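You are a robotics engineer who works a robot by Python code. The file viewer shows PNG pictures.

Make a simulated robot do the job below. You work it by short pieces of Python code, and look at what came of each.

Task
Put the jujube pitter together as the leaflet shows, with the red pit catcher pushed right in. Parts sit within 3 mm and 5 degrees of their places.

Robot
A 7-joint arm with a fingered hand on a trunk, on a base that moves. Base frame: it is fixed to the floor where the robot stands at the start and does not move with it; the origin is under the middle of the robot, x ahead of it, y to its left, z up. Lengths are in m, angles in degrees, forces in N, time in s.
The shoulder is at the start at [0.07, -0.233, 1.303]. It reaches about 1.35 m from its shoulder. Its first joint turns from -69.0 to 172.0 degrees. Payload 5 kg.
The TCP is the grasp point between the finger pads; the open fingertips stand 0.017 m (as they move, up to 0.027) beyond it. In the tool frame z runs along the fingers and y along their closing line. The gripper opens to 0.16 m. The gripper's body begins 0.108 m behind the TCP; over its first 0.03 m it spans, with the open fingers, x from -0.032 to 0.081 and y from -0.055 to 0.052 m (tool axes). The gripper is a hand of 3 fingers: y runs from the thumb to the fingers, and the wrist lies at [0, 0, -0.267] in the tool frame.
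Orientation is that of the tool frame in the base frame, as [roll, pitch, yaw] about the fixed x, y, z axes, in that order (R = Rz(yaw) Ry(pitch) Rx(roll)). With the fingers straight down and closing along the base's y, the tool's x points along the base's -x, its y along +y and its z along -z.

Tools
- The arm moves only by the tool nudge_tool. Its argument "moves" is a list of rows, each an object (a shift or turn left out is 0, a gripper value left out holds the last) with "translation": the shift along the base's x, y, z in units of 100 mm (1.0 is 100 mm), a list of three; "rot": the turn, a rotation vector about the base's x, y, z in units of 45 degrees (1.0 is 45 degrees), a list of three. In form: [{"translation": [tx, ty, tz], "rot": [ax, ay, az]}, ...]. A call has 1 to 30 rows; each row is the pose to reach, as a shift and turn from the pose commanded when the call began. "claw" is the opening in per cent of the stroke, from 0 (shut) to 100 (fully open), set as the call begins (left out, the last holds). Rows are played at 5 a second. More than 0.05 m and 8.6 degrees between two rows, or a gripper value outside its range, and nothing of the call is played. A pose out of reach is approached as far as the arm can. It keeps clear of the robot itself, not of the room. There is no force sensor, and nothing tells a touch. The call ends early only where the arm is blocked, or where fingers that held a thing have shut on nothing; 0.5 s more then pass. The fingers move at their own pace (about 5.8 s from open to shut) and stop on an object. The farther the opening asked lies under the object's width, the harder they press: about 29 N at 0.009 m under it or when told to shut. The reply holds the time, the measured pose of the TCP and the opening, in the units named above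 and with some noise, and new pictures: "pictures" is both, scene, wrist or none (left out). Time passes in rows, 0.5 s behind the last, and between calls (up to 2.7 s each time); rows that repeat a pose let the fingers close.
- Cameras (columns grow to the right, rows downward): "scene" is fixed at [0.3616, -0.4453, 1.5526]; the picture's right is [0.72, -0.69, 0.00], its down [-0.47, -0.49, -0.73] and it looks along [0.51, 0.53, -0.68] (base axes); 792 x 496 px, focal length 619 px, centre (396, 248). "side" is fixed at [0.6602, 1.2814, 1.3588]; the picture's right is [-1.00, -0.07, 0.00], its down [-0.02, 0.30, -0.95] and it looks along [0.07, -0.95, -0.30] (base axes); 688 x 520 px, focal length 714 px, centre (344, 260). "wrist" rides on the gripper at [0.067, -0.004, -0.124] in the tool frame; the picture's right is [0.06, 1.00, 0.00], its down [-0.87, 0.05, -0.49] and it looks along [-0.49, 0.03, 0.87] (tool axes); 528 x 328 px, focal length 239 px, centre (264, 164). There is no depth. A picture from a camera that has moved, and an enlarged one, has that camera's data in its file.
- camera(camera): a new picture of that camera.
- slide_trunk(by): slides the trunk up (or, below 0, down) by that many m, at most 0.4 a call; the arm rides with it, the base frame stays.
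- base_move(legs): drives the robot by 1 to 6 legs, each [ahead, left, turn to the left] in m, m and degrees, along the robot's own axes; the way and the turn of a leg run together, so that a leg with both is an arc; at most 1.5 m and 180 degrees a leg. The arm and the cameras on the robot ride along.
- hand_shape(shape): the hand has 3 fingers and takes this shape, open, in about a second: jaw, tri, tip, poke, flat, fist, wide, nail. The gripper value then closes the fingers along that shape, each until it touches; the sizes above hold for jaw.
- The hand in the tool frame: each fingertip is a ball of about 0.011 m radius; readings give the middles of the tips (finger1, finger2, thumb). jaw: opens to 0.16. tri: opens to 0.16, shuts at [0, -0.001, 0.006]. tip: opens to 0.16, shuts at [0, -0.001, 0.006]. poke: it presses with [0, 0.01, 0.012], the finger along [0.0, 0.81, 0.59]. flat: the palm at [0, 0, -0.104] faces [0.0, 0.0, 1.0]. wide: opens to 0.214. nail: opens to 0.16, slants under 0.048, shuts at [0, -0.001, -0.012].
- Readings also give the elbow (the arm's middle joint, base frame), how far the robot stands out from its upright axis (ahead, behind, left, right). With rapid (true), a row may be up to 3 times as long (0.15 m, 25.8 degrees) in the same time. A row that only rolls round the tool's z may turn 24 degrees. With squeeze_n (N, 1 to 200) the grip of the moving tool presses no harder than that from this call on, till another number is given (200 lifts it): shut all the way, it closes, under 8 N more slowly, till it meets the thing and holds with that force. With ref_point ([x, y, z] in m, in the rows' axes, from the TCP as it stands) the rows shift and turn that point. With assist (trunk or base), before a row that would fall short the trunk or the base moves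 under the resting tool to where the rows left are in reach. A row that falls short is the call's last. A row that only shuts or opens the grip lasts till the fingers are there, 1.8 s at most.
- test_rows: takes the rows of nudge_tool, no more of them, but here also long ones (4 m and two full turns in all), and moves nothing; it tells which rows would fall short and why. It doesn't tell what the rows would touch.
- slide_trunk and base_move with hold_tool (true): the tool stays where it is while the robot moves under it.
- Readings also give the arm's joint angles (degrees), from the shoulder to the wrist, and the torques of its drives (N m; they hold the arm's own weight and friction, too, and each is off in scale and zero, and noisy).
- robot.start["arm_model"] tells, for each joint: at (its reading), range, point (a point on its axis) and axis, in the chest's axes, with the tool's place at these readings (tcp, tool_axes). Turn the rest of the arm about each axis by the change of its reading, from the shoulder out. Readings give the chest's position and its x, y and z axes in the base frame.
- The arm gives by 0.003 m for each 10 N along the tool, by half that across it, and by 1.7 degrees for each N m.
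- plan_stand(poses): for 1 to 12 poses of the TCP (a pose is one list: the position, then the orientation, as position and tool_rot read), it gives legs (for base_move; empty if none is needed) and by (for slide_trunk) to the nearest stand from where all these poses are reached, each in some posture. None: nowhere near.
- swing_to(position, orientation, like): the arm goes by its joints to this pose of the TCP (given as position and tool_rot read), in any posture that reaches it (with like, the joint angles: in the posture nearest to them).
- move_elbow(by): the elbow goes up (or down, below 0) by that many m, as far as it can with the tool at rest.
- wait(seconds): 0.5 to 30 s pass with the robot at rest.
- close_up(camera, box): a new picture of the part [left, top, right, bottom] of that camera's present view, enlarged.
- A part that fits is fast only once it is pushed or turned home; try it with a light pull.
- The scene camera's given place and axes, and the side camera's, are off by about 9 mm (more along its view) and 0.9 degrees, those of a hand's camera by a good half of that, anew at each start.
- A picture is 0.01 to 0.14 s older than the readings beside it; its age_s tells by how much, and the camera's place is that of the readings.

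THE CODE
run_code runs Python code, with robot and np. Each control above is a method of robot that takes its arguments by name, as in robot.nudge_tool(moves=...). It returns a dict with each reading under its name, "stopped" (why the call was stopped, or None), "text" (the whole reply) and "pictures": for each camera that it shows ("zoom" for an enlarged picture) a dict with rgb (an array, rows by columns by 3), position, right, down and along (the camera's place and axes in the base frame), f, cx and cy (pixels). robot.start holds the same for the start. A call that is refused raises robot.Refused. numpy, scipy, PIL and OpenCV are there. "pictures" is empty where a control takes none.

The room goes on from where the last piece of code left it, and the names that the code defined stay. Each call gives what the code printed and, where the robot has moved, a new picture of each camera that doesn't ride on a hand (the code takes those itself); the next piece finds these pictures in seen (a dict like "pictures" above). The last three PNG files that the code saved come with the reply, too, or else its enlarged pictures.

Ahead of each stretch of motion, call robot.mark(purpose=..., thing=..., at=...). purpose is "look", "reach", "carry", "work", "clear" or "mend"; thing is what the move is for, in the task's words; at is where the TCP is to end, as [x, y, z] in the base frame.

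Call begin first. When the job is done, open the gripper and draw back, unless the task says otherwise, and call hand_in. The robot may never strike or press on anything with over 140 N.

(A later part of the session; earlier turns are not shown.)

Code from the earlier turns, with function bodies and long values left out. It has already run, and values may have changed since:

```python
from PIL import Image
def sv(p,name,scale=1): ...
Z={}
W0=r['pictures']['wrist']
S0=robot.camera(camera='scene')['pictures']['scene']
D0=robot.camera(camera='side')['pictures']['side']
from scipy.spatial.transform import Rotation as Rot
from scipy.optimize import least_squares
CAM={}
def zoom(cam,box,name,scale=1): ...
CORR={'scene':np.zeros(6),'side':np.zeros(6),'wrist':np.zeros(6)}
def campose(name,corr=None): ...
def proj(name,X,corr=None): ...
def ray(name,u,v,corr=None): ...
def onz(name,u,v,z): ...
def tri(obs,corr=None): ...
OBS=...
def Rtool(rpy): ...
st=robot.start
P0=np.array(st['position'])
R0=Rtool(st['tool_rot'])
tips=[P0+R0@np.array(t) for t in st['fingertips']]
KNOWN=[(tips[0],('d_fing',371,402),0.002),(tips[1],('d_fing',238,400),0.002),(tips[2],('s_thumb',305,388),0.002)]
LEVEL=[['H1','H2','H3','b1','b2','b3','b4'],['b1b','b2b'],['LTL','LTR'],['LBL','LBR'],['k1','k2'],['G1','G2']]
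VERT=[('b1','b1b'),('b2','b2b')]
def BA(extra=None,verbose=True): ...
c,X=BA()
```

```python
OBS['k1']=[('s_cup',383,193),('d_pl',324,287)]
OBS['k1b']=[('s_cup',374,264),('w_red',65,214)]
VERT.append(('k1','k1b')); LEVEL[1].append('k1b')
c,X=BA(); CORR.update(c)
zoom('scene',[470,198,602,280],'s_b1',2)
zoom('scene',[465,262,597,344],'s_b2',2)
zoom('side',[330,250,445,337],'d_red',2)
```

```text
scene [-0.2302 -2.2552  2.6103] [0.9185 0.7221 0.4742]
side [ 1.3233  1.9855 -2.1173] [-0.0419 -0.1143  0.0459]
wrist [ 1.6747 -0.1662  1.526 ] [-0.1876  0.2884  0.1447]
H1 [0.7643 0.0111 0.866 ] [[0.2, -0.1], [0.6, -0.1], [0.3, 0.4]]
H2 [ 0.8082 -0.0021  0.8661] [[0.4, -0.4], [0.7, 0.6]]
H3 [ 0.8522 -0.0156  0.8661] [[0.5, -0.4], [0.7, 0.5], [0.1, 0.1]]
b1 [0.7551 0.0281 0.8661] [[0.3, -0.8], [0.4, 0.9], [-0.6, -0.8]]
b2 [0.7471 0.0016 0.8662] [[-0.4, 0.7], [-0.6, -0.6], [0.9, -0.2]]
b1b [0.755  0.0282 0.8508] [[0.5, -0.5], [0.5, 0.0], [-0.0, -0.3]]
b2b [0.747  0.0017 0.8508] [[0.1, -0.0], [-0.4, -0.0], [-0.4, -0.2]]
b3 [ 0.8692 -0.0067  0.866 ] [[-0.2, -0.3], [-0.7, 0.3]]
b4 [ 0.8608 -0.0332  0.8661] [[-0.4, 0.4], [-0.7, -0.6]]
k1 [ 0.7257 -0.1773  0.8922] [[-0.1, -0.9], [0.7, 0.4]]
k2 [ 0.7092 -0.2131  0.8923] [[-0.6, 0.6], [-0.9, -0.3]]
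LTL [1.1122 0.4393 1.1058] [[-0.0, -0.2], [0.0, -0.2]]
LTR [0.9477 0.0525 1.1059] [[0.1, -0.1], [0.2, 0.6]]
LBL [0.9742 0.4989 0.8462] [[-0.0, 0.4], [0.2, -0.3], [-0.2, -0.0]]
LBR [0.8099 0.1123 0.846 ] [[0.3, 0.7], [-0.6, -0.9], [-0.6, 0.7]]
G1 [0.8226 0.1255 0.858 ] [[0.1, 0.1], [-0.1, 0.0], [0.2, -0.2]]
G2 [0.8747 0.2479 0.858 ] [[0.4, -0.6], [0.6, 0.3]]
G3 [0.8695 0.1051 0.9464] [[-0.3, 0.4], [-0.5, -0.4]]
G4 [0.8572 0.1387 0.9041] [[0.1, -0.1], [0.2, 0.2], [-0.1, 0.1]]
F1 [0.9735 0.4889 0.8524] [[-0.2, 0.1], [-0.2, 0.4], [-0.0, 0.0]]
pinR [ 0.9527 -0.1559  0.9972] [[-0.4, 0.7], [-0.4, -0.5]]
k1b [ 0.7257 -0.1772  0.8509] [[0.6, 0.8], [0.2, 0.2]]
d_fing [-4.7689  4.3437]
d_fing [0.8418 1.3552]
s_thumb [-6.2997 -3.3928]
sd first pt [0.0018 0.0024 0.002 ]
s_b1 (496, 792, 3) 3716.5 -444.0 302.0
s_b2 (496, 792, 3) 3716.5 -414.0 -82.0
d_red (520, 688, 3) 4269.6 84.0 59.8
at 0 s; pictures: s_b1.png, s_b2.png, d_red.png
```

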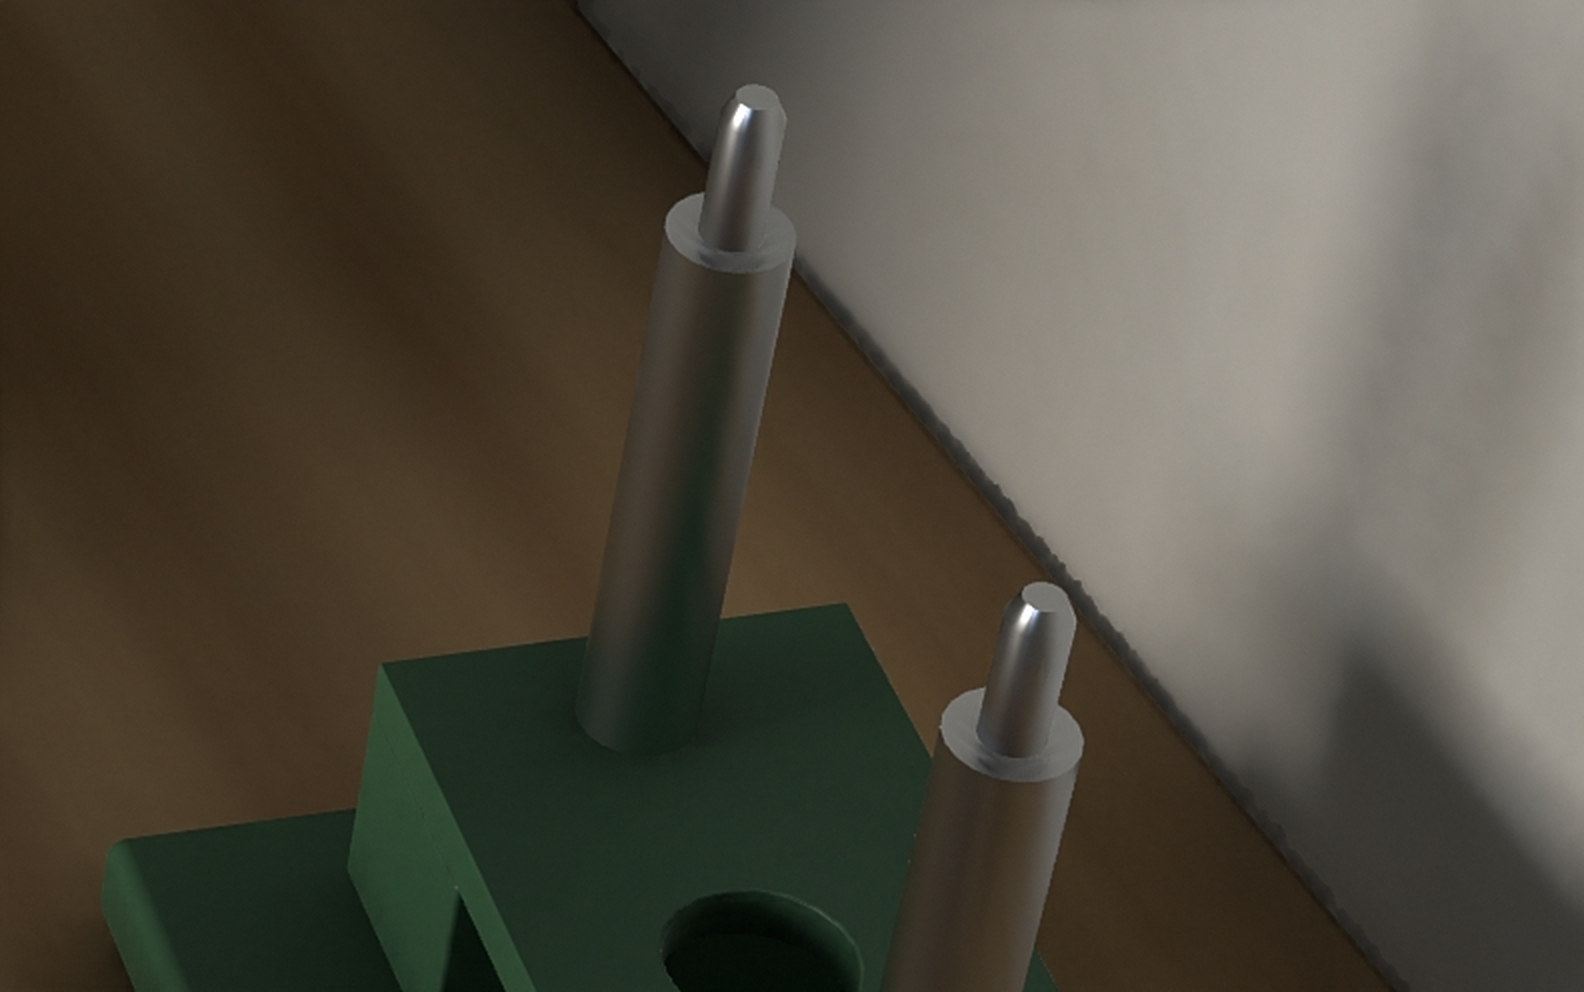

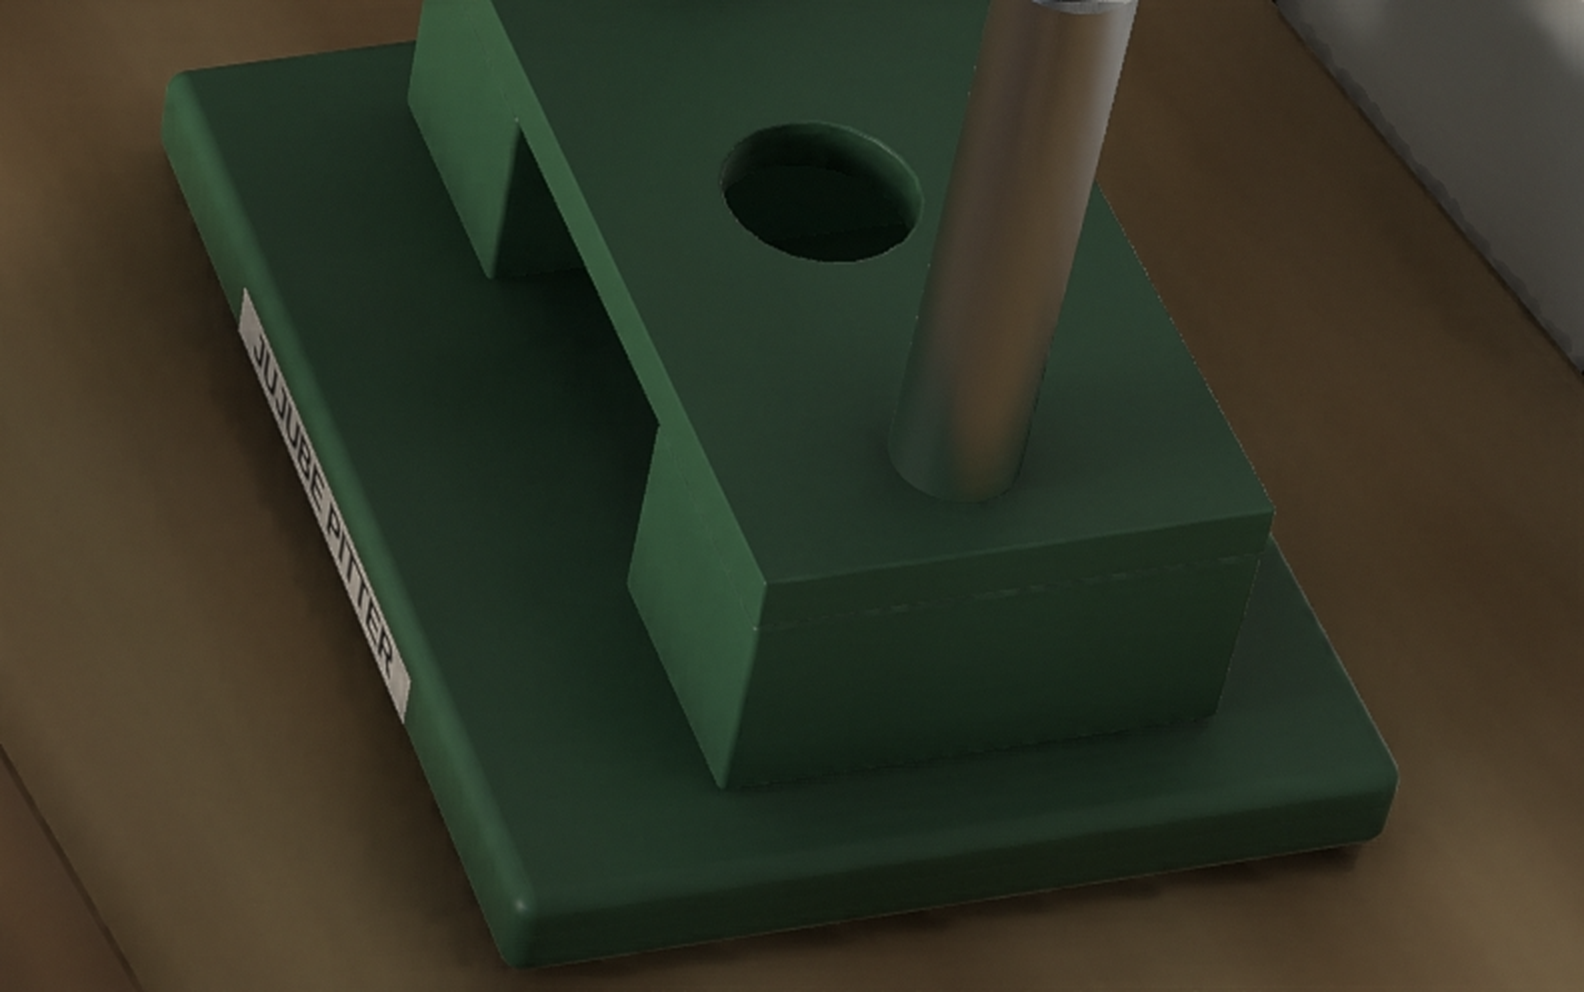

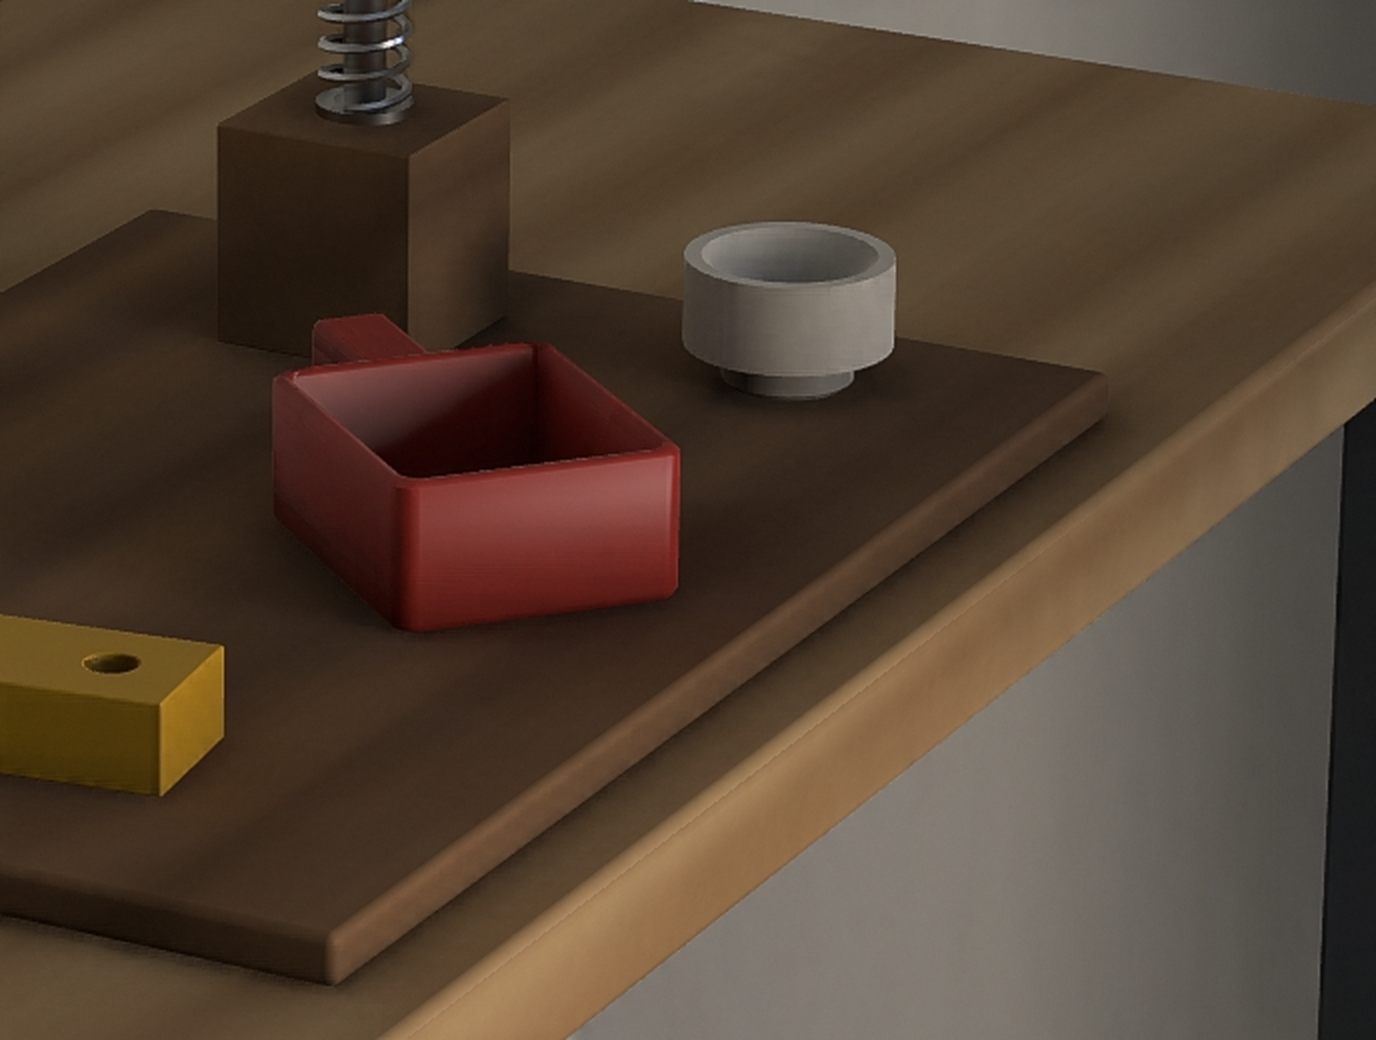

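```python
def onvert(name,u,v,xy):
    o,d=ray(name,u,v); t=np.dot(np.array(xy[:2])-o[:2],d[:2])/np.dot(d[:2],d[:2]); P=o+t*d; return P[2],np.linalg.norm(P[:2]-xy[:2])
def Rz(a): return Rot.from_euler('z',a,degrees=True).as_matrix()
# base model: local u = into the tunnel (away from robot), v = left
BOBS=[ # (func of params -> local), image,u,v
 (lambda p:[0,p['s'],p['zpin']],'s_b1',755/2,97/2),
 (lambda p:[0,-p['s'],p['zpin']],'s_b1',1045/2,597/2),
 (lambda p:[0,-p['s'],p['zpin']],'d_pin',246,127),
 (lambda p:[0,p['s'],p['zsh']],'s_b1',730/2,232/2),
 (lambda p:[0,-p['s'],p['zsh']],'s_b1',1012/2,734/2),
 (lambda p:[-p['d'],p['w'],p['zd']],'s_b1',383/2,663/2),
 (lambda p:[p['d2'],p['w'],p['zd']],'s_b1',847/2,603/2),
 (lambda p:[-p['d'],p['w'],p['zp']],'s_b1',348/2,869/2),
 (lambda p:[-p['d'],-p['w'],p['zd']],'s_b2',765/2,584/2),
 (lambda p:[p['d2'],-p['w'],p['zd']],'s_b2',1274/2,510/2),
 (lambda p:[-p['d'],-p['w'],p['zp']],'s_b2',724/2,789/2),
 (lambda p:[p['d2'],-p['w'],p['zp']],'s_b2',1216/2,714/2),
 (lambda p:[-p['d'],p['t'],p['zp']],'s_b2',492/2,279/2),
 (lambda p:[-p['d'],p['t'],p['zt']],'s_b2',519/2,120/2),
 (lambda p:[-p['d'],-p['t'],p['zp']],'s_b2',628/2,582/2),
 (lambda p:[-p['d'],-p['t'],p['zt']],'s_b2',659/2,424/2),
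 (lambda p:[0,0,p['zd']],'s_b2',821/2,192/2),
]
def fitmodel(MOBS,p0,fixed=(),verbose=True):
    keys=[k for k in p0 if k not in fixed]
    def mk(x): p=dict(p0); p.update(zip(keys,x)); return p
    def res(x):
        p=mk(x); r=[]
        for f,n,u,v in MOBS:
            r+=list(proj(n,np.array([p['x'],p['y'],0])+Rz(p['yaw'])@np.array(f(p)))-[u,v])
        return np.array(r)
    s=least_squares(res,[p0[k] for k in keys],loss='soft_l1',f_scale=2)
    p=mk(s.x)
    if verbose: print({k:round(float(v),4) for k,v in p.items()}); print(np.round(res(s.x),1))
    return p
B=fitmodel(BOBS,dict(x=.98,y=-.12,yaw=-30,s=.046,zpin=.997,zsh=.977,d=.03,d2=.03,w=.06,zd=.89,zp=.855,t=.027,zt=.88))
def toB(P): return Rz(-B['yaw'])@(np.array(P)-[B['x'],B['y'],0])
def fromB(l): return np.array([B['x'],B['y'],0])+Rz(B['yaw'])@np.array(l,float)
for nm,u,v in [('plateFR',520,908),('plateFL',178,74),('plateBR',1395,772)]: print(nm,toB(onz('s_b2',u/2,v/2,B['zp']-.001)))
print('hole',toB(onz('s_b2',720/2,185/2,B['zd'])),toB(onz('s_b2',922/2,200/2,B['zd'])))
print('pin dia',np.linalg.norm(onz('s_b1',978/2,734/2,B['zsh'])-onz('s_b1',1049/2,740/2,B['zsh'])),'tip',np.linalg.norm(onz('s_b1',1022/2,595/2,B['zpin'])-onz('s_b1',1068/2,599/2,B['zpin'])),'post',np.linalg.norm(onz('s_b1',941/2,728/2,B['zsh'])-onz('s_b1',1083/2,742/2,B['zsh'])))
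print('bar hole',np.linalg.norm(onz('s_bar',201,269,.866)-onz('s_bar',239,269,.866)),np.linalg.norm(onz('s_bar',367,204,.866)-onz('s_bar',404,204,.866)))
print('table z',onvert('s_b2',512/2,967/2,onz('s_b2',520/2,912/2,B['zp']-.002)))
# catcher: local u = from handle to box front
COBS=[
 (lambda p:[p['l'],p['w'],p['zt']],'s_red',166,246),(lambda p:[p['l'],p['w'],p['zt']],'d_red',679/2,447/2),
 (lambda p:[p['l'],-p['w'],p['zt']],'s_red',248,82),(lambda p:[p['l'],-p['w'],p['zt']],'d_red',403/2,486/2),
 (lambda p:[-p['l'],-p['w'],p['zt']],'s_red',497,157),(lambda p:[-p['l'],-p['w'],p['zt']],'d_red',273/2,373/2),
 (lambda p:[-p['l'],p['w'],p['zt']],'s_red',421,336),(lambda p:[-p['l'],p['w'],p['zt']],'d_red',543/2,340/2),
 (lambda p:[-p['hl'],-p['hw'],p['zh']],'s_red',596,269),(lambda p:[-p['hl'],-p['hw'],p['zh']],'d_red',313/2,321/2),
 (lambda p:[-p['hl'],p['hw'],p['zh']],'s_red',579,315),(lambda p:[-p['hl'],p['hw'],p['zh']],'d_red',384/2,312/2),
 (lambda p:[-p['hl'],p['hw'],p['zhb']],'s_red',573,367),
 (lambda p:[-p['l'],p['hw'],p['zhb']],'s_red',452,328),
 (lambda p:[-p['l'],-p['hw'],p['zh']],'s_red',473,231),
 (lambda p:[-p['l'],p['w'],p['zb']],'s_red',418,404),
 (lambda p:[p['l'],p['w'],p['zb']],'s_red',168,321),
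 (lambda p:[p['l'],-p['w'],p['zb']],'d_red',404/2,632/2),
]
C=fitmodel(COBS,dict(x=.72,y=-.09,yaw=115,l=.03,w=.025,zt=.875,hl=.06,hw=.006,zh=.87,zhb=.855,zb=.851))
print('cup top',tri([('s_cup',236,366),('d_red',790/2,255/2)]))
cup=tri([('s_cup',236,366),('d_red',790/2,255/2)])[0]
dd=np.linalg.norm(cup-campose('d_red')[0])/4269.6
print('cup dia',212/2*dd,'spigot',134/2*dd,'body bottom z',onvert('d_red',789/2,341/2,cup),'bottom',onvert('d_red',789/2,381/2,cup))
pl=tri([('s_cup',467,228),('d_pl',302,263)]);print('plunger washer',pl); pl=pl[0]
dd=np.linalg.norm(pl-campose('d_pl')[0])/4269.6
print('knob dia',100*dd,'rod',21*dd,'knob top',onvert('d_pl',303,46,pl),'shoulder',onvert('d_pl',303,66,pl),'bottom',onvert('d_pl',303,105,pl))
print('wall pts',onz('S0',765,495,.843),onz('S0',440,105,.843))
print('shelf',[tri([('S0',640,0),('D0',525,18)])])
```

```text
{'x': 0.978, 'y': -0.1178, 'yaw': -33.7543, 's': 0.046, 'zpin': 0.9969, 'zsh': 0.9758, 'd': 0.0297, 'd2': 0.0344, 'w': 0.0616, 'zd': 0.8949, 'zp': 0.8577, 't': 0.0271, 'zt': 0.8868}
[ 0.5 -0.3 -0.5 -0.1  0.4  0.4  0.1 -0.2 -0.3  0.2 -0.6  0.5 -0.4 -0.   0.7 -0.7  0.7 -0.1  0.1 -0.3 -1.  -0.2  0.3  0.2 -0.5  0.3 -0.2  0.4  0.3
  0.3  0.5 -0.3  0.4  0. ]
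plateFR [-0.0596 -0.0741  0.8567]
plateFL [-0.0584  0.0731  0.8567]
plateBR [ 0.0529 -0.0737  0.8567]
hole [-0.0121  0.0036  0.8949] [ 0.0118 -0.0037  0.8949]
pin dia 0.007947779992122074 tip 0.0050612997006122115 post 0.015882290314700797
bar hole 0.00928715438887108 0.009203534331795136
table z (np.float64(0.845490678670928), np.float64(0.000299250339939984))
{'x': 0.7104, 'y': -0.0837, 'yaw': 114.3665, 'l': 0.0301, 'w': 0.0248, 'zt': 0.8773, 'hl': 0.0594, 'hw': 0.0064, 'zh': 0.8749, 'zhb': 0.8551, 'zb': 0.8511}
[-2.8  4.6 -0.4  0.5  1.3  0.3 -0.2 -1.6  1.5  2.5  0.3 -1.   0.5 -1.5 -1.2 -0.7  0.   0.3 -0.   0.2 -1.5 -0.1 -1.9  0.7  0.8  0.7 -2.9 -0.7 -2.6
 -1.4  2.   0.4 -0.8 -0.1 -1.2 -0.2]
cup top (array([ 0.6573, -0.1798,  0.8744]), array([0.0001, 0.0001]))
cup dia 0.03826834741107516 spigot 0.024188483740962604 body bottom z (np.float64(0.858007972886228), np.float64(0.0002072634694184608)) bottom (np.float64(0.8503686449683411), np.float64(0.0003626039184669557))
plunger washer (array([ 0.7349, -0.2043,  0.8926]), array([0.0005, 0.0005]))
knob dia 0.03656196342165993 rod 0.0076780123185485865 knob top (np.float64(0.9745972918091546), np.float64(0.0005116693774925052)) shoulder (np.float64(0.9671674776100267), np.float64(0.0004700580667381064)) bottom (np.float64(0.9526173619580949), np.float64(0.000388568888969281))
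wall pts [ 0.9225 -0.5031  0.843 ] [1.3347 0.3938 0.843 ]
shelf [(array([ 0.4109, -0.4076,  1.4602]), array([0.07, 0.07]))]
at 0 s; pictures: none, as the robot has not moved
```

```python
o,d1=ray('S0',640,0);_,d2=ray('S0',792,87);n=np.cross(d1,d2)
for uv in [(525,22),(440,17),(340,9)]:
    o2,d=ray('D0',*uv);P=o2+d*np.dot(o-o2,n)/np.dot(d,n);print('shelf edge',P)
w1=onz('S0',765,495,.844);w2=onz('S0',440,105,.844);wd=(w2-w1)/np.linalg.norm(w2-w1);wn=np.array([-wd[1],wd[0],0]);print(wd,wn,np.degrees(np.arctan2(wn[1],wn[0])))
o2,d=ray('D0',525,22);SH=o2+d*np.dot(o-o2,n)/np.dot(d,n)
print('shelf front from table back edge',np.dot(SH-w1,wn),'base centre',np.dot(fromB([0,0,0])-w1,wn))
import cv2
src=np.float32([[177,181],[411,55],[545,323],[325,474]])
Wd=np.linalg.norm(X['G1']-X['G2']);Hd=np.linalg.norm(X['G1']-X['G3']);print(Wd,Hd,Hd/Wd*150)
hh=Hd/Wd*900
Hm=cv2.getPerspectiveTransform(src,np.float32([[50,50],[950,50],[950,50+hh],[50,50+hh]]))
Image.fromarray(cv2.warpPerspective(np.asarray(Z['l4']['rgb']).astype(np.uint8),Hm,(1000,820),flags=cv2.INTER_CUBIC)).save('rect.png')
zoom('side',[40,0,540,200],'d_shelf',2)
zoom('side',[345,40,475,160],'d_hand',1.5)
```

```text
shelf edge [ 0.2175 -1.4355  1.4045]
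shelf edge [ 0.5564 -0.7018  1.4049]
shelf edge [ 0.7786 -0.2046  1.4086]
[ 0.4176  0.9087 -0.    ] [-0.9087  0.4176  0.    ] 155.31956093275355
shelf front from table back edge 0.2505419734967827 base centre 0.1096911385867007
0.1329693957060002 0.10210531217862731 115.18287155833842
d_shelf (520, 688, 3) 982.9 418.3 357.8
d_hand (520, 688, 3) 3095.5 58.0 953.3
at 0 s; pictures: rect.png, d_shelf.png, d_hand.png
```

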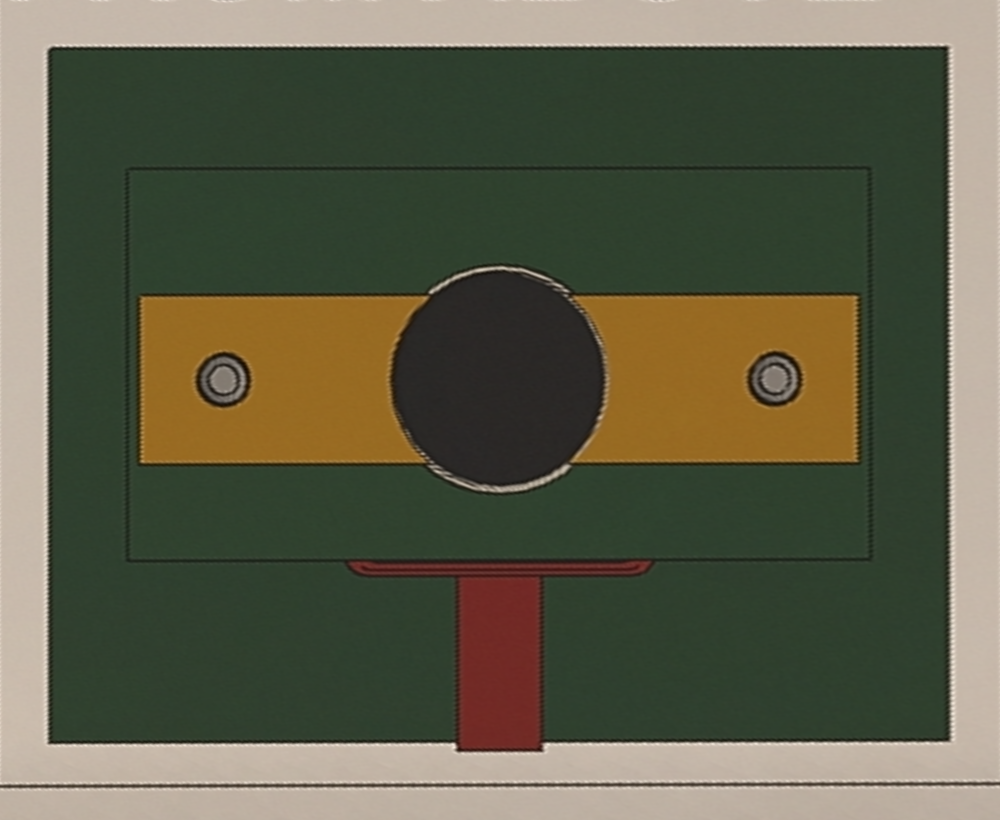

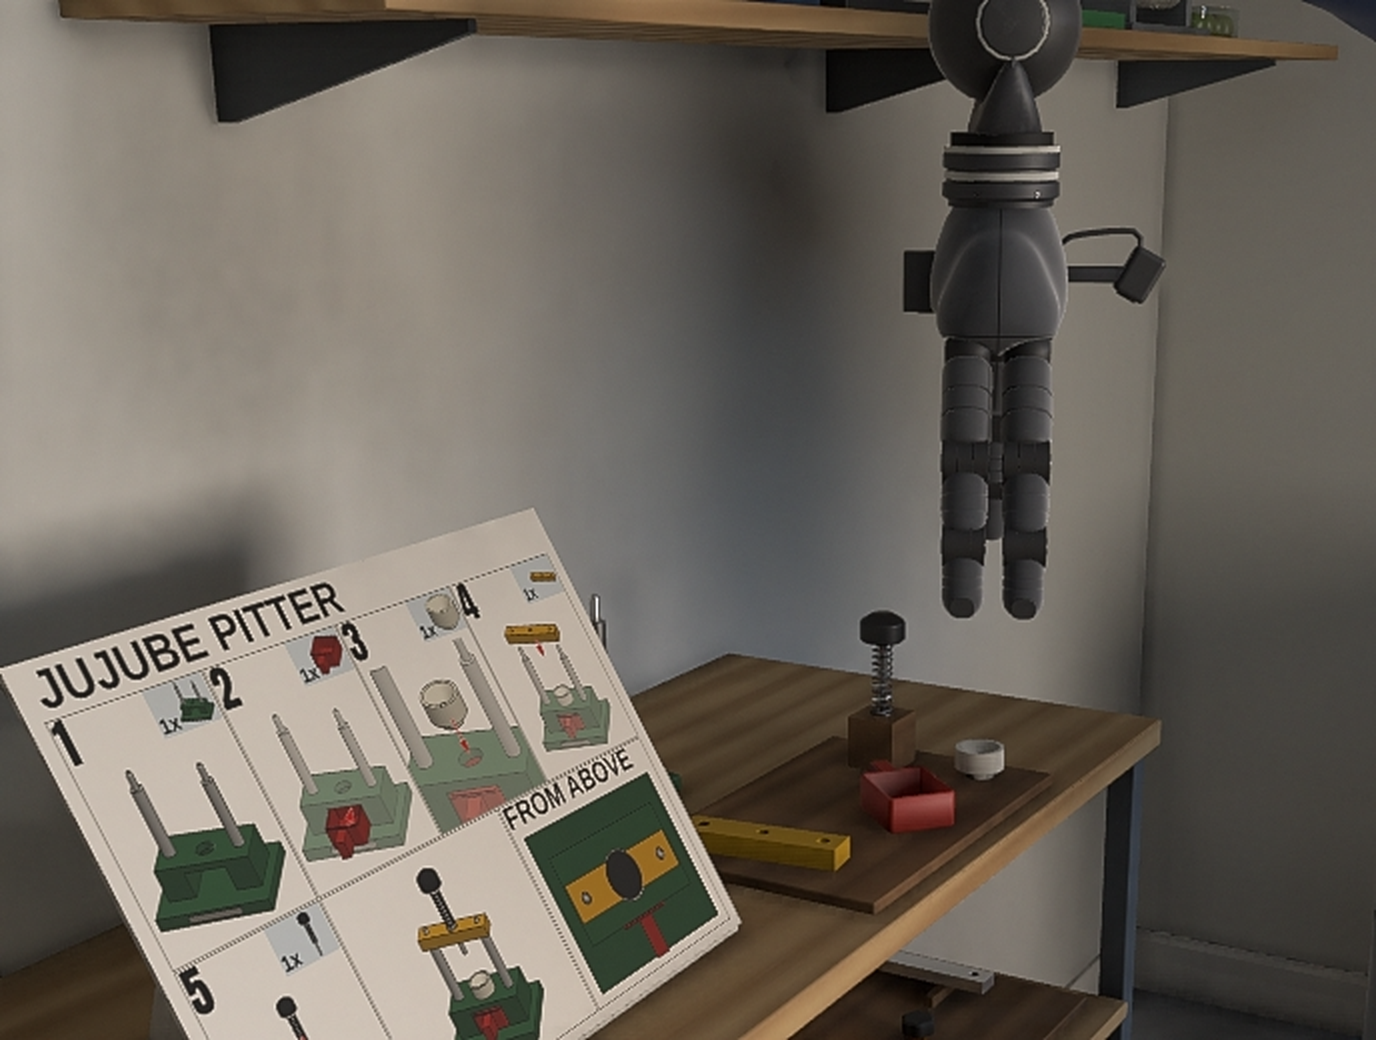

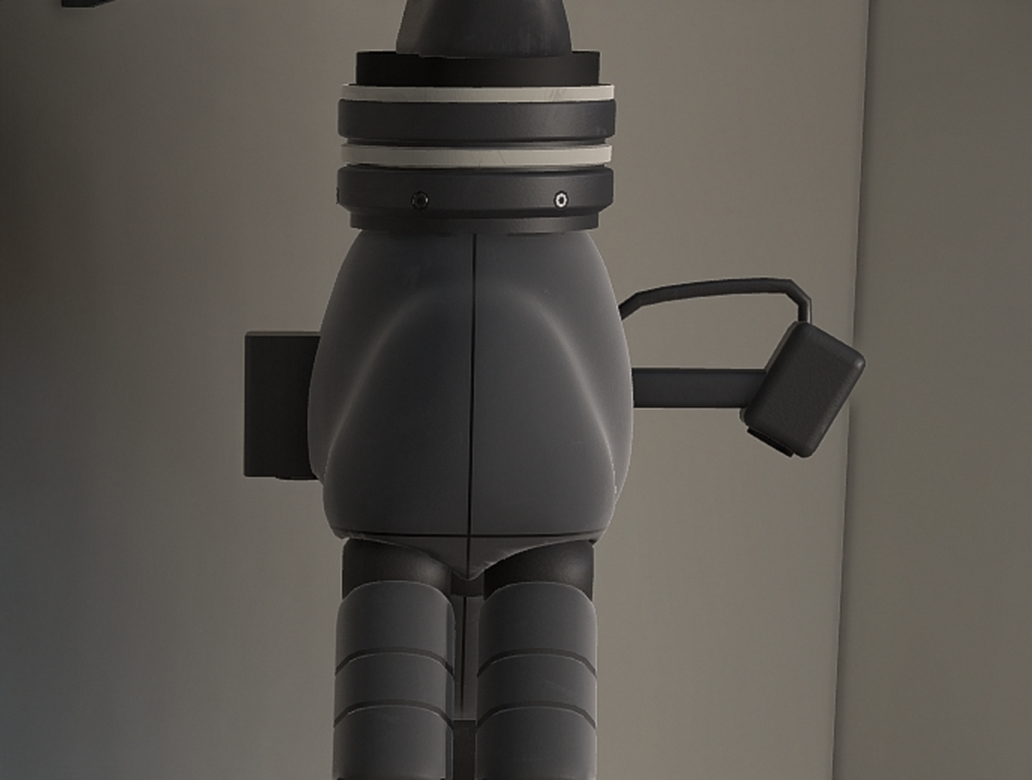

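```python
AM=robot.start['arm_model']
def fk(q,chest=None,cax=None):
    chest=np.array(chest if chest is not None else st['chest position']); cax=np.array(cax if cax is not None else st['chest axes']).T
    R=np.eye(3);t=np.zeros(3);pts=[]
    for i in range(7):
        p=np.array(AM['point'][i]);a=np.array(AM['axis'][i]);a=a/np.linalg.norm(a)
        pts.append(R@p+t)
        Ri=Rot.from_rotvec(a*np.radians(q[i]-AM['at'][i])).as_matrix()
        t=R@(p-Ri@p)+t;R=R@Ri
    tcp=R@np.array(AM['tcp'])+t;Rt=R@np.array(AM['tool_axes']).T
    return chest+cax@tcp,cax@Rt,np.array([chest+cax@p for p in pts])
print(fk(st['joint angles']))
for nm,uv in [('br2 wall top',(826,50)),('br2 wall bot',(826,112)),('br1 wall top',(212,25)),('br1 wall bot',(220,122))]:
    o2,d=ray('d_shelf',uv[0]/2,uv[1]/2);wp=w1-0.03*wn;P=o2+d*np.dot(wp-o2,wn)/np.dot(d,wn);print(nm,P,np.dot(P-fromB([0,0,0]),wd))
def Rdown(psi,tilt=0):
    # tool x towards yaw psi; tilt>0 leans the wrist towards +x (psi)
    c,s=np.cos(np.radians(psi)),np.sin(np.radians(psi))
    R=np.array([[c,s,0],[s,-c,0],[0,0,-1]]).T
    return R@Rot.from_euler('y',-tilt,degrees=True).as_matrix()
print(Rdown(180,30)@[0,0,-1])
CMD=[P0.copy(),R0.copy()]
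def rows_for(poses,base=None):
    b=base or CMD
    return [{'translation':((np.array(p)-b[0])*10).tolist(),'rot':(np.degrees(Rot.from_matrix(R@b[1].T).as_rotvec())/45).tolist()} for p,R in poses]
pk=np.array([C['x'],C['y'],0])+Rz(C['yaw'])@[-.010,0,.873]
r=robot.test_rows(moves=rows_for([(pk+[0,0,.1],Rdown(294.4)),(pk,Rdown(294.4)),(pk+[0,0,.06],Rdown(294.4)),(pk+[.06,0.02,.06],Rdown(220)),(fromB([-.08,0,.9]),Rdown(146.25)),(fromB([-.058,0,.88]),Rdown(146.25))]))
print(r)
```

```text
(array([0.6496, 0.2353, 1.129 ]), array([[-1.    , -0.0002,  0.0048],
       [-0.0002,  1.    , -0.0006],
       [-0.0048, -0.0006, -1.    ]]), array([[ 0.071 , -0.1447,  1.3033],
       [ 0.071 , -0.2327,  1.3032],
       [ 0.2207, -0.23  ,  1.3805],
       [ 0.5728, -0.1869,  1.5541],
       [ 0.6068,  0.2311,  1.4802],
       [ 0.6483,  0.2354,  1.3957],
       [ 0.6485,  0.2354,  1.3407]]))
br2 wall top [ 0.825  -0.7853  1.4047] -0.6703421839669961
br2 wall bot [ 0.8252 -0.7849  1.3454] -0.669980778176702
br1 wall top [ 1.1672 -0.0408  1.4044] 0.14900698690668485
br1 wall bot [ 1.1675 -0.0401  1.3438] 0.14973999047139774
[-0.5    0.     0.866]
{'stopped': None, 'text': 'every row is in reach\nfingertips at the last pose, as now bent (base frame): [[0.966, -0.002, 0.873], [0.991, -0.019, 0.873], [0.877, -0.162, 0.875]]', 'every row is in reach': '', 'fingertips at the last pose, as now bent (base frame)': [[0.966, -0.002, 0.873], [0.991, -0.019, 0.873], [0.877, -0.162, 0.875]], 'pictures': {}}
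at 0 s; pictures: scene, side
```

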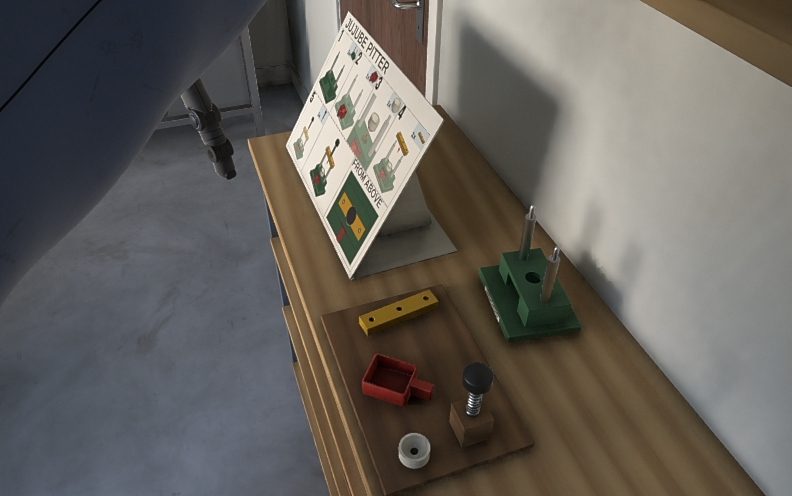

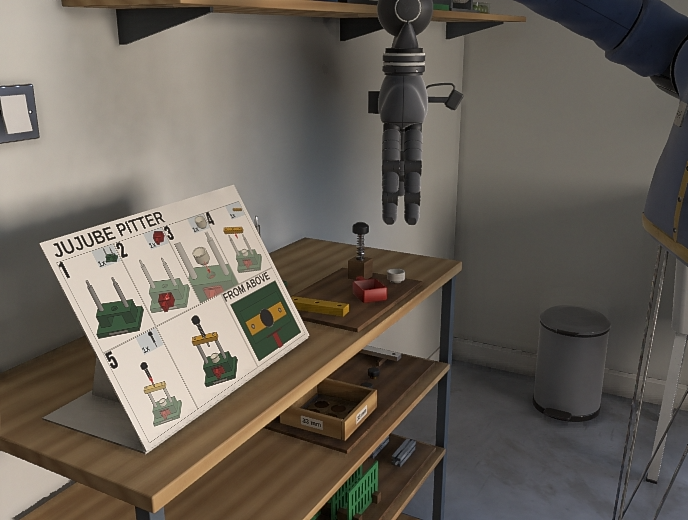

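```python
RNG=np.array(AM['range'])
def ik(P,R,q0,chest=None,w=0.002,elz=None):
    def res(q):
        p,Rt,pts=fk(q,chest)
        r=np.r_[(p-P)*100,Rot.from_matrix(Rt@R.T).as_rotvec()*30,(q-q0)*w]
        if elz is not None: r=np.r_[r,(q[4]-elz)*.05]
        return r
    s=least_squares(res,np.clip(q0,RNG[:,0]+.1,RNG[:,1]-.1),bounds=(RNG[:,0],RNG[:,1]))
    return s.x,np.linalg.norm(res(s.x)[:6])
def shelf_clear(pts):
    best=9
    for a,b,ra,rb in [(pts[3],pts[4],.07,.055),(pts[4],pts[5],.055,.045)]:
        for t in np.linspace(0,1,25):
            P=a+(b-a)*t;r=ra+(rb-ra)*t
            h=max(0,np.dot(P-SH,wn));v=max(0,1.40-P[2],P[2]-1.43)
            best=min(best,np.hypot(h,v)-r)
    return best
def interp(a,b,n):
    rv=Rot.from_matrix(b[1]@a[1].T).as_rotvec()
    return [(a[0]+(b[0]-a[0])*t,Rot.from_rotvec(rv*t).as_matrix()@a[1]) for t in np.linspace(0,1,n+1)[1:]]
bar=X['H2']
keys=[('pre',pk+[0,0,.1],Rdown(294.4)),('pick',pk,Rdown(294.4)),('mid',pk+[.06,0.02,.06],Rdown(220)),('place',fromB([-.058,0,.88]),Rdown(146.25)),
('cup',np.r_[cup[:2],.875],Rdown(236)),('cupplace',fromB([0,0,.912]),Rdown(236)),('bar',bar,Rdown(163)),('barplace',fromB([0,0,1.02]),Rdown(236)),('pl',np.r_[pl[:2],.965],Rdown(170,45)),('plpl',fromB([0,0,1.11]),Rdown(170,45))]
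for dz in (0,-.15,-.3):
    ch=np.array(st['chest position'])+[0,0,dz]
    q=np.array(st['joint angles']);cur=(P0+[0,0,dz],R0)
    print('trunk',dz)
    for nm,P,R in keys:
        for p_,R_ in interp(cur,(P,R),5): q,e=ik(p_,R_,q,ch)
        cur=(P,R);pts=fk(q,ch)[2]
        print(nm,np.round(q),round(e,2),'elbow',np.round(pts[3],2),'j5',np.round(pts[4],2),'shelf',round(shelf_clear(pts),3),'px',np.round(proj('S0',pts[[3,4,5]])).tolist())
```

```text
trunk 0
pre [ 119.   24. -128.  110.  -57.   16.  -32.] 0.0 elbow [ 0.54 -0.43  1.54] j5 [ 0.69 -0.09  1.33] shelf 0.066 px [[1072.0, -202.0], [374.0, 57.0], [399.0, 141.0]]
pick [ 111.   22. -131.  108.  -54.    9.  -32.] 0.0 elbow [ 0.57 -0.42  1.47] j5 [ 0.7  -0.09  1.23] shelf 0.037 px [[863.0, 61.0], [386.0, 153.0], [399.0, 224.0]]
mid [ 109.   23. -120.  100.  -65.   14.   35.] 0.0 elbow [ 0.58 -0.42  1.46] j5 [ 0.75 -0.07  1.29] shelf 0.027 px [[842.0, 106.0], [409.0, 67.0], [426.0, 145.0]]
place [  98.   16. -115.   69.  -71.   15.   88.] 0.0 elbow [ 0.62 -0.36  1.36] j5 [ 0.91 -0.07  1.24] shelf 0.019 px [[635.0, 210.0], [510.0, 69.0], [519.0, 137.0]]
cup [ 108.   36. -125.  117.  -62.    3.   22.] 0.0 elbow [ 0.53 -0.54  1.43] j5 [ 0.65 -0.18  1.24] shelf 0.024 px [[1352.0, 552.0], [420.0, 215.0], [421.0, 293.0]]
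cupplace [ 104.   12. -128.   63.  -64.   28.   -3.] 0.0 elbow [ 0.62 -0.32  1.41] j5 [ 0.94 -0.09  1.26] shelf -0.012 px [[594.0, 95.0], [546.0, 44.0], [569.0, 110.0]]
bar [  97.   17. -110.   88.  -72.    7.   88.] 0.0 elbow [ 0.62 -0.36  1.35] j5 [0.8  0.   1.23] shelf 0.027 px [[643.0, 229.0], [392.0, 90.0], [401.0, 159.0]]
barplace [ 111.   12. -129.   63.  -68.   33.   -5.] 0.0 elbow [ 0.6  -0.32  1.48] j5 [ 0.94 -0.09  1.37] shelf -0.061 px [[602.0, -52.0], [555.0, -56.0], [588.0, 21.0]]
pl [ 112.   34. -127.  131.  -71.  -46.  106.] 0.0 elbow [ 0.53 -0.52  1.46] j5 [ 0.55 -0.15  1.25] shelf 0.033 px [[1389.0, 416.0], [300.0, 249.0], [323.0, 345.0]]
plpl [ 115.   25. -118.   99.  -64.  -25.   81.] 0.0 elbow [ 0.55 -0.44  1.51] j5 [ 0.76 -0.09  1.39] shelf 0.018 px [[1016.0, -32.0], [432.0, -37.0], [452.0, 53.0]]
trunk -0.15
pre [ 129.   25. -123.  109.  -65.   28.  -34.] 0.0 elbow [ 0.49 -0.44  1.46] j5 [ 0.67 -0.09  1.32] shelf 0.096 px [[847.0, 285.0], [355.0, 70.0], [399.0, 141.0]]
pick [ 122.   25. -125.  111.  -61.   20.  -32.] 0.0 elbow [ 0.53 -0.44  1.41] j5 [ 0.68 -0.09  1.23] shelf 0.064 px [[785.0, 345.0], [371.0, 163.0], [399.0, 224.0]]
mid [ 119.   23. -117.  100.  -71.   24.   34.] 0.0 elbow [ 0.54 -0.42  1.4 ] j5 [ 0.74 -0.06  1.29] shelf 0.058 px [[732.0, 317.0], [394.0, 76.0], [426.0, 145.0]]
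place [ 108.   16. -115.   71.  -77.   23.   87.] 0.0 elbow [ 0.6  -0.36  1.31] j5 [ 0.9  -0.06  1.23] shelf 0.063 px [[591.0, 304.0], [499.0, 73.0], [519.0, 137.0]]
cup [ 119.   38. -119.  120.  -70.   15.   23.] 0.0 elbow [ 0.48 -0.55  1.37] j5 [ 0.63 -0.18  1.23] shelf 0.062 px [[1159.0, 884.0], [400.0, 227.0], [421.0, 293.0]]
cupplace [ 113.   12. -127.   62.  -71.   35.   -7.] 0.0 elbow [ 0.59 -0.32  1.35] j5 [ 0.94 -0.08  1.26] shelf 0.034 px [[536.0, 217.0], [535.0, 49.0], [569.0, 110.0]]
bar [ 107.   18. -108.   90.  -77.   16.   89.] 0.0 elbow [ 0.6  -0.37  1.31] j5 [0.78 0.01 1.22] shelf 0.069 px [[608.0, 322.0], [379.0, 95.0], [401.0, 159.0]]
barplace [ 120.    9. -131.   59.  -75.   43.  -11.] 0.0 elbow [ 0.57 -0.29  1.41] j5 [ 0.93 -0.07  1.36] shelf -0.034 px [[478.0, 111.0], [538.0, -47.0], [588.0, 21.0]]
pl [ 127.   36. -123.  134.  -74.  -29.  105.] 0.0 elbow [ 0.46 -0.54  1.42] j5 [ 0.53 -0.16  1.24] shelf 0.083 px [[1335.0, 922.0], [273.0, 271.0], [323.0, 345.0]]
plpl [ 126.   24. -117.   96.  -67.  -13.   80.] 0.0 elbow [ 0.51 -0.43  1.45] j5 [ 0.74 -0.08  1.38] shelf 0.035 px [[774.0, 260.0], [413.0, -23.0], [452.0, 53.0]]
trunk -0.3
pre [ 138.   24. -121.  103.  -72.   40.  -41.] 0.0 elbow [ 0.43 -0.43  1.38] j5 [ 0.66 -0.08  1.31] shelf 0.135 px [[564.0, 593.0], [334.0, 85.0], [399.0, 141.0]]
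pick [ 132.   25. -121.  108.  -68.   32.  -36.] 0.0 elbow [ 0.47 -0.44  1.34] j5 [ 0.67 -0.08  1.22] shelf 0.123 px [[635.0, 587.0], [354.0, 176.0], [399.0, 224.0]]
mid [ 129.   22. -115.   95.  -78.   35.   28.] 0.0 elbow [ 0.5  -0.41  1.33] j5 [ 0.72 -0.05  1.28] shelf 0.113 px [[579.0, 480.0], [377.0, 86.0], [426.0, 145.0]]
place [ 117.   13. -116.   66.  -84.   32.   82.] 0.0 elbow [ 0.57 -0.33  1.24] j5 [ 0.89 -0.05  1.23] shelf 0.109 px [[507.0, 378.0], [485.0, 78.0], [520.0, 137.0]]
cup [ 131.   38. -115.  117.  -77.   28.   20.] 0.0 elbow [ 0.43 -0.55  1.29] j5 [ 0.61 -0.17  1.22] shelf 0.133 px [[896.0, 1088.0], [377.0, 242.0], [421.0, 293.0]]
cupplace [ 121.    7. -132.   55.  -79.   46.  -15.] 0.0 elbow [ 0.56 -0.27  1.27] j5 [ 0.93 -0.07  1.24] shelf 0.085 px [[434.0, 303.0], [520.0, 55.0], [569.0, 110.0]]
bar [ 118.   16. -108.   88.  -82.   27.   86.] 0.0 elbow [ 0.56 -0.36  1.25] j5 [0.77 0.01 1.22] shelf 0.133 px [[536.0, 407.0], [365.0, 103.0], [401.0, 159.0]]
barplace [ 127.   -1. -147.   44.  -84.   65.  -27.] 0.0 elbow [ 0.54 -0.2   1.31] j5 [ 0.94 -0.04  1.33] shelf 0.018 px [[319.0, 213.0], [514.0, -26.0], [588.0, 21.0]]
pl [ 142.   37. -121.  131.  -73.  -12.   98.] 0.0 elbow [ 0.37 -0.55  1.36] j5 [ 0.5  -0.16  1.23] shelf 0.164 px [[1012.0, 1721.0], [249.0, 303.0], [323.0, 345.0]]
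plpl [ 137.   21. -120.   88.  -68.    0.   75.] 0.0 elbow [ 0.45 -0.4   1.38] j5 [ 0.73 -0.07  1.37] shelf 0.05 px [[507.0, 465.0], [394.0, -4.0], [452.0, 53.0]]
at 0 s; pictures: none, as the robot has not moved
```

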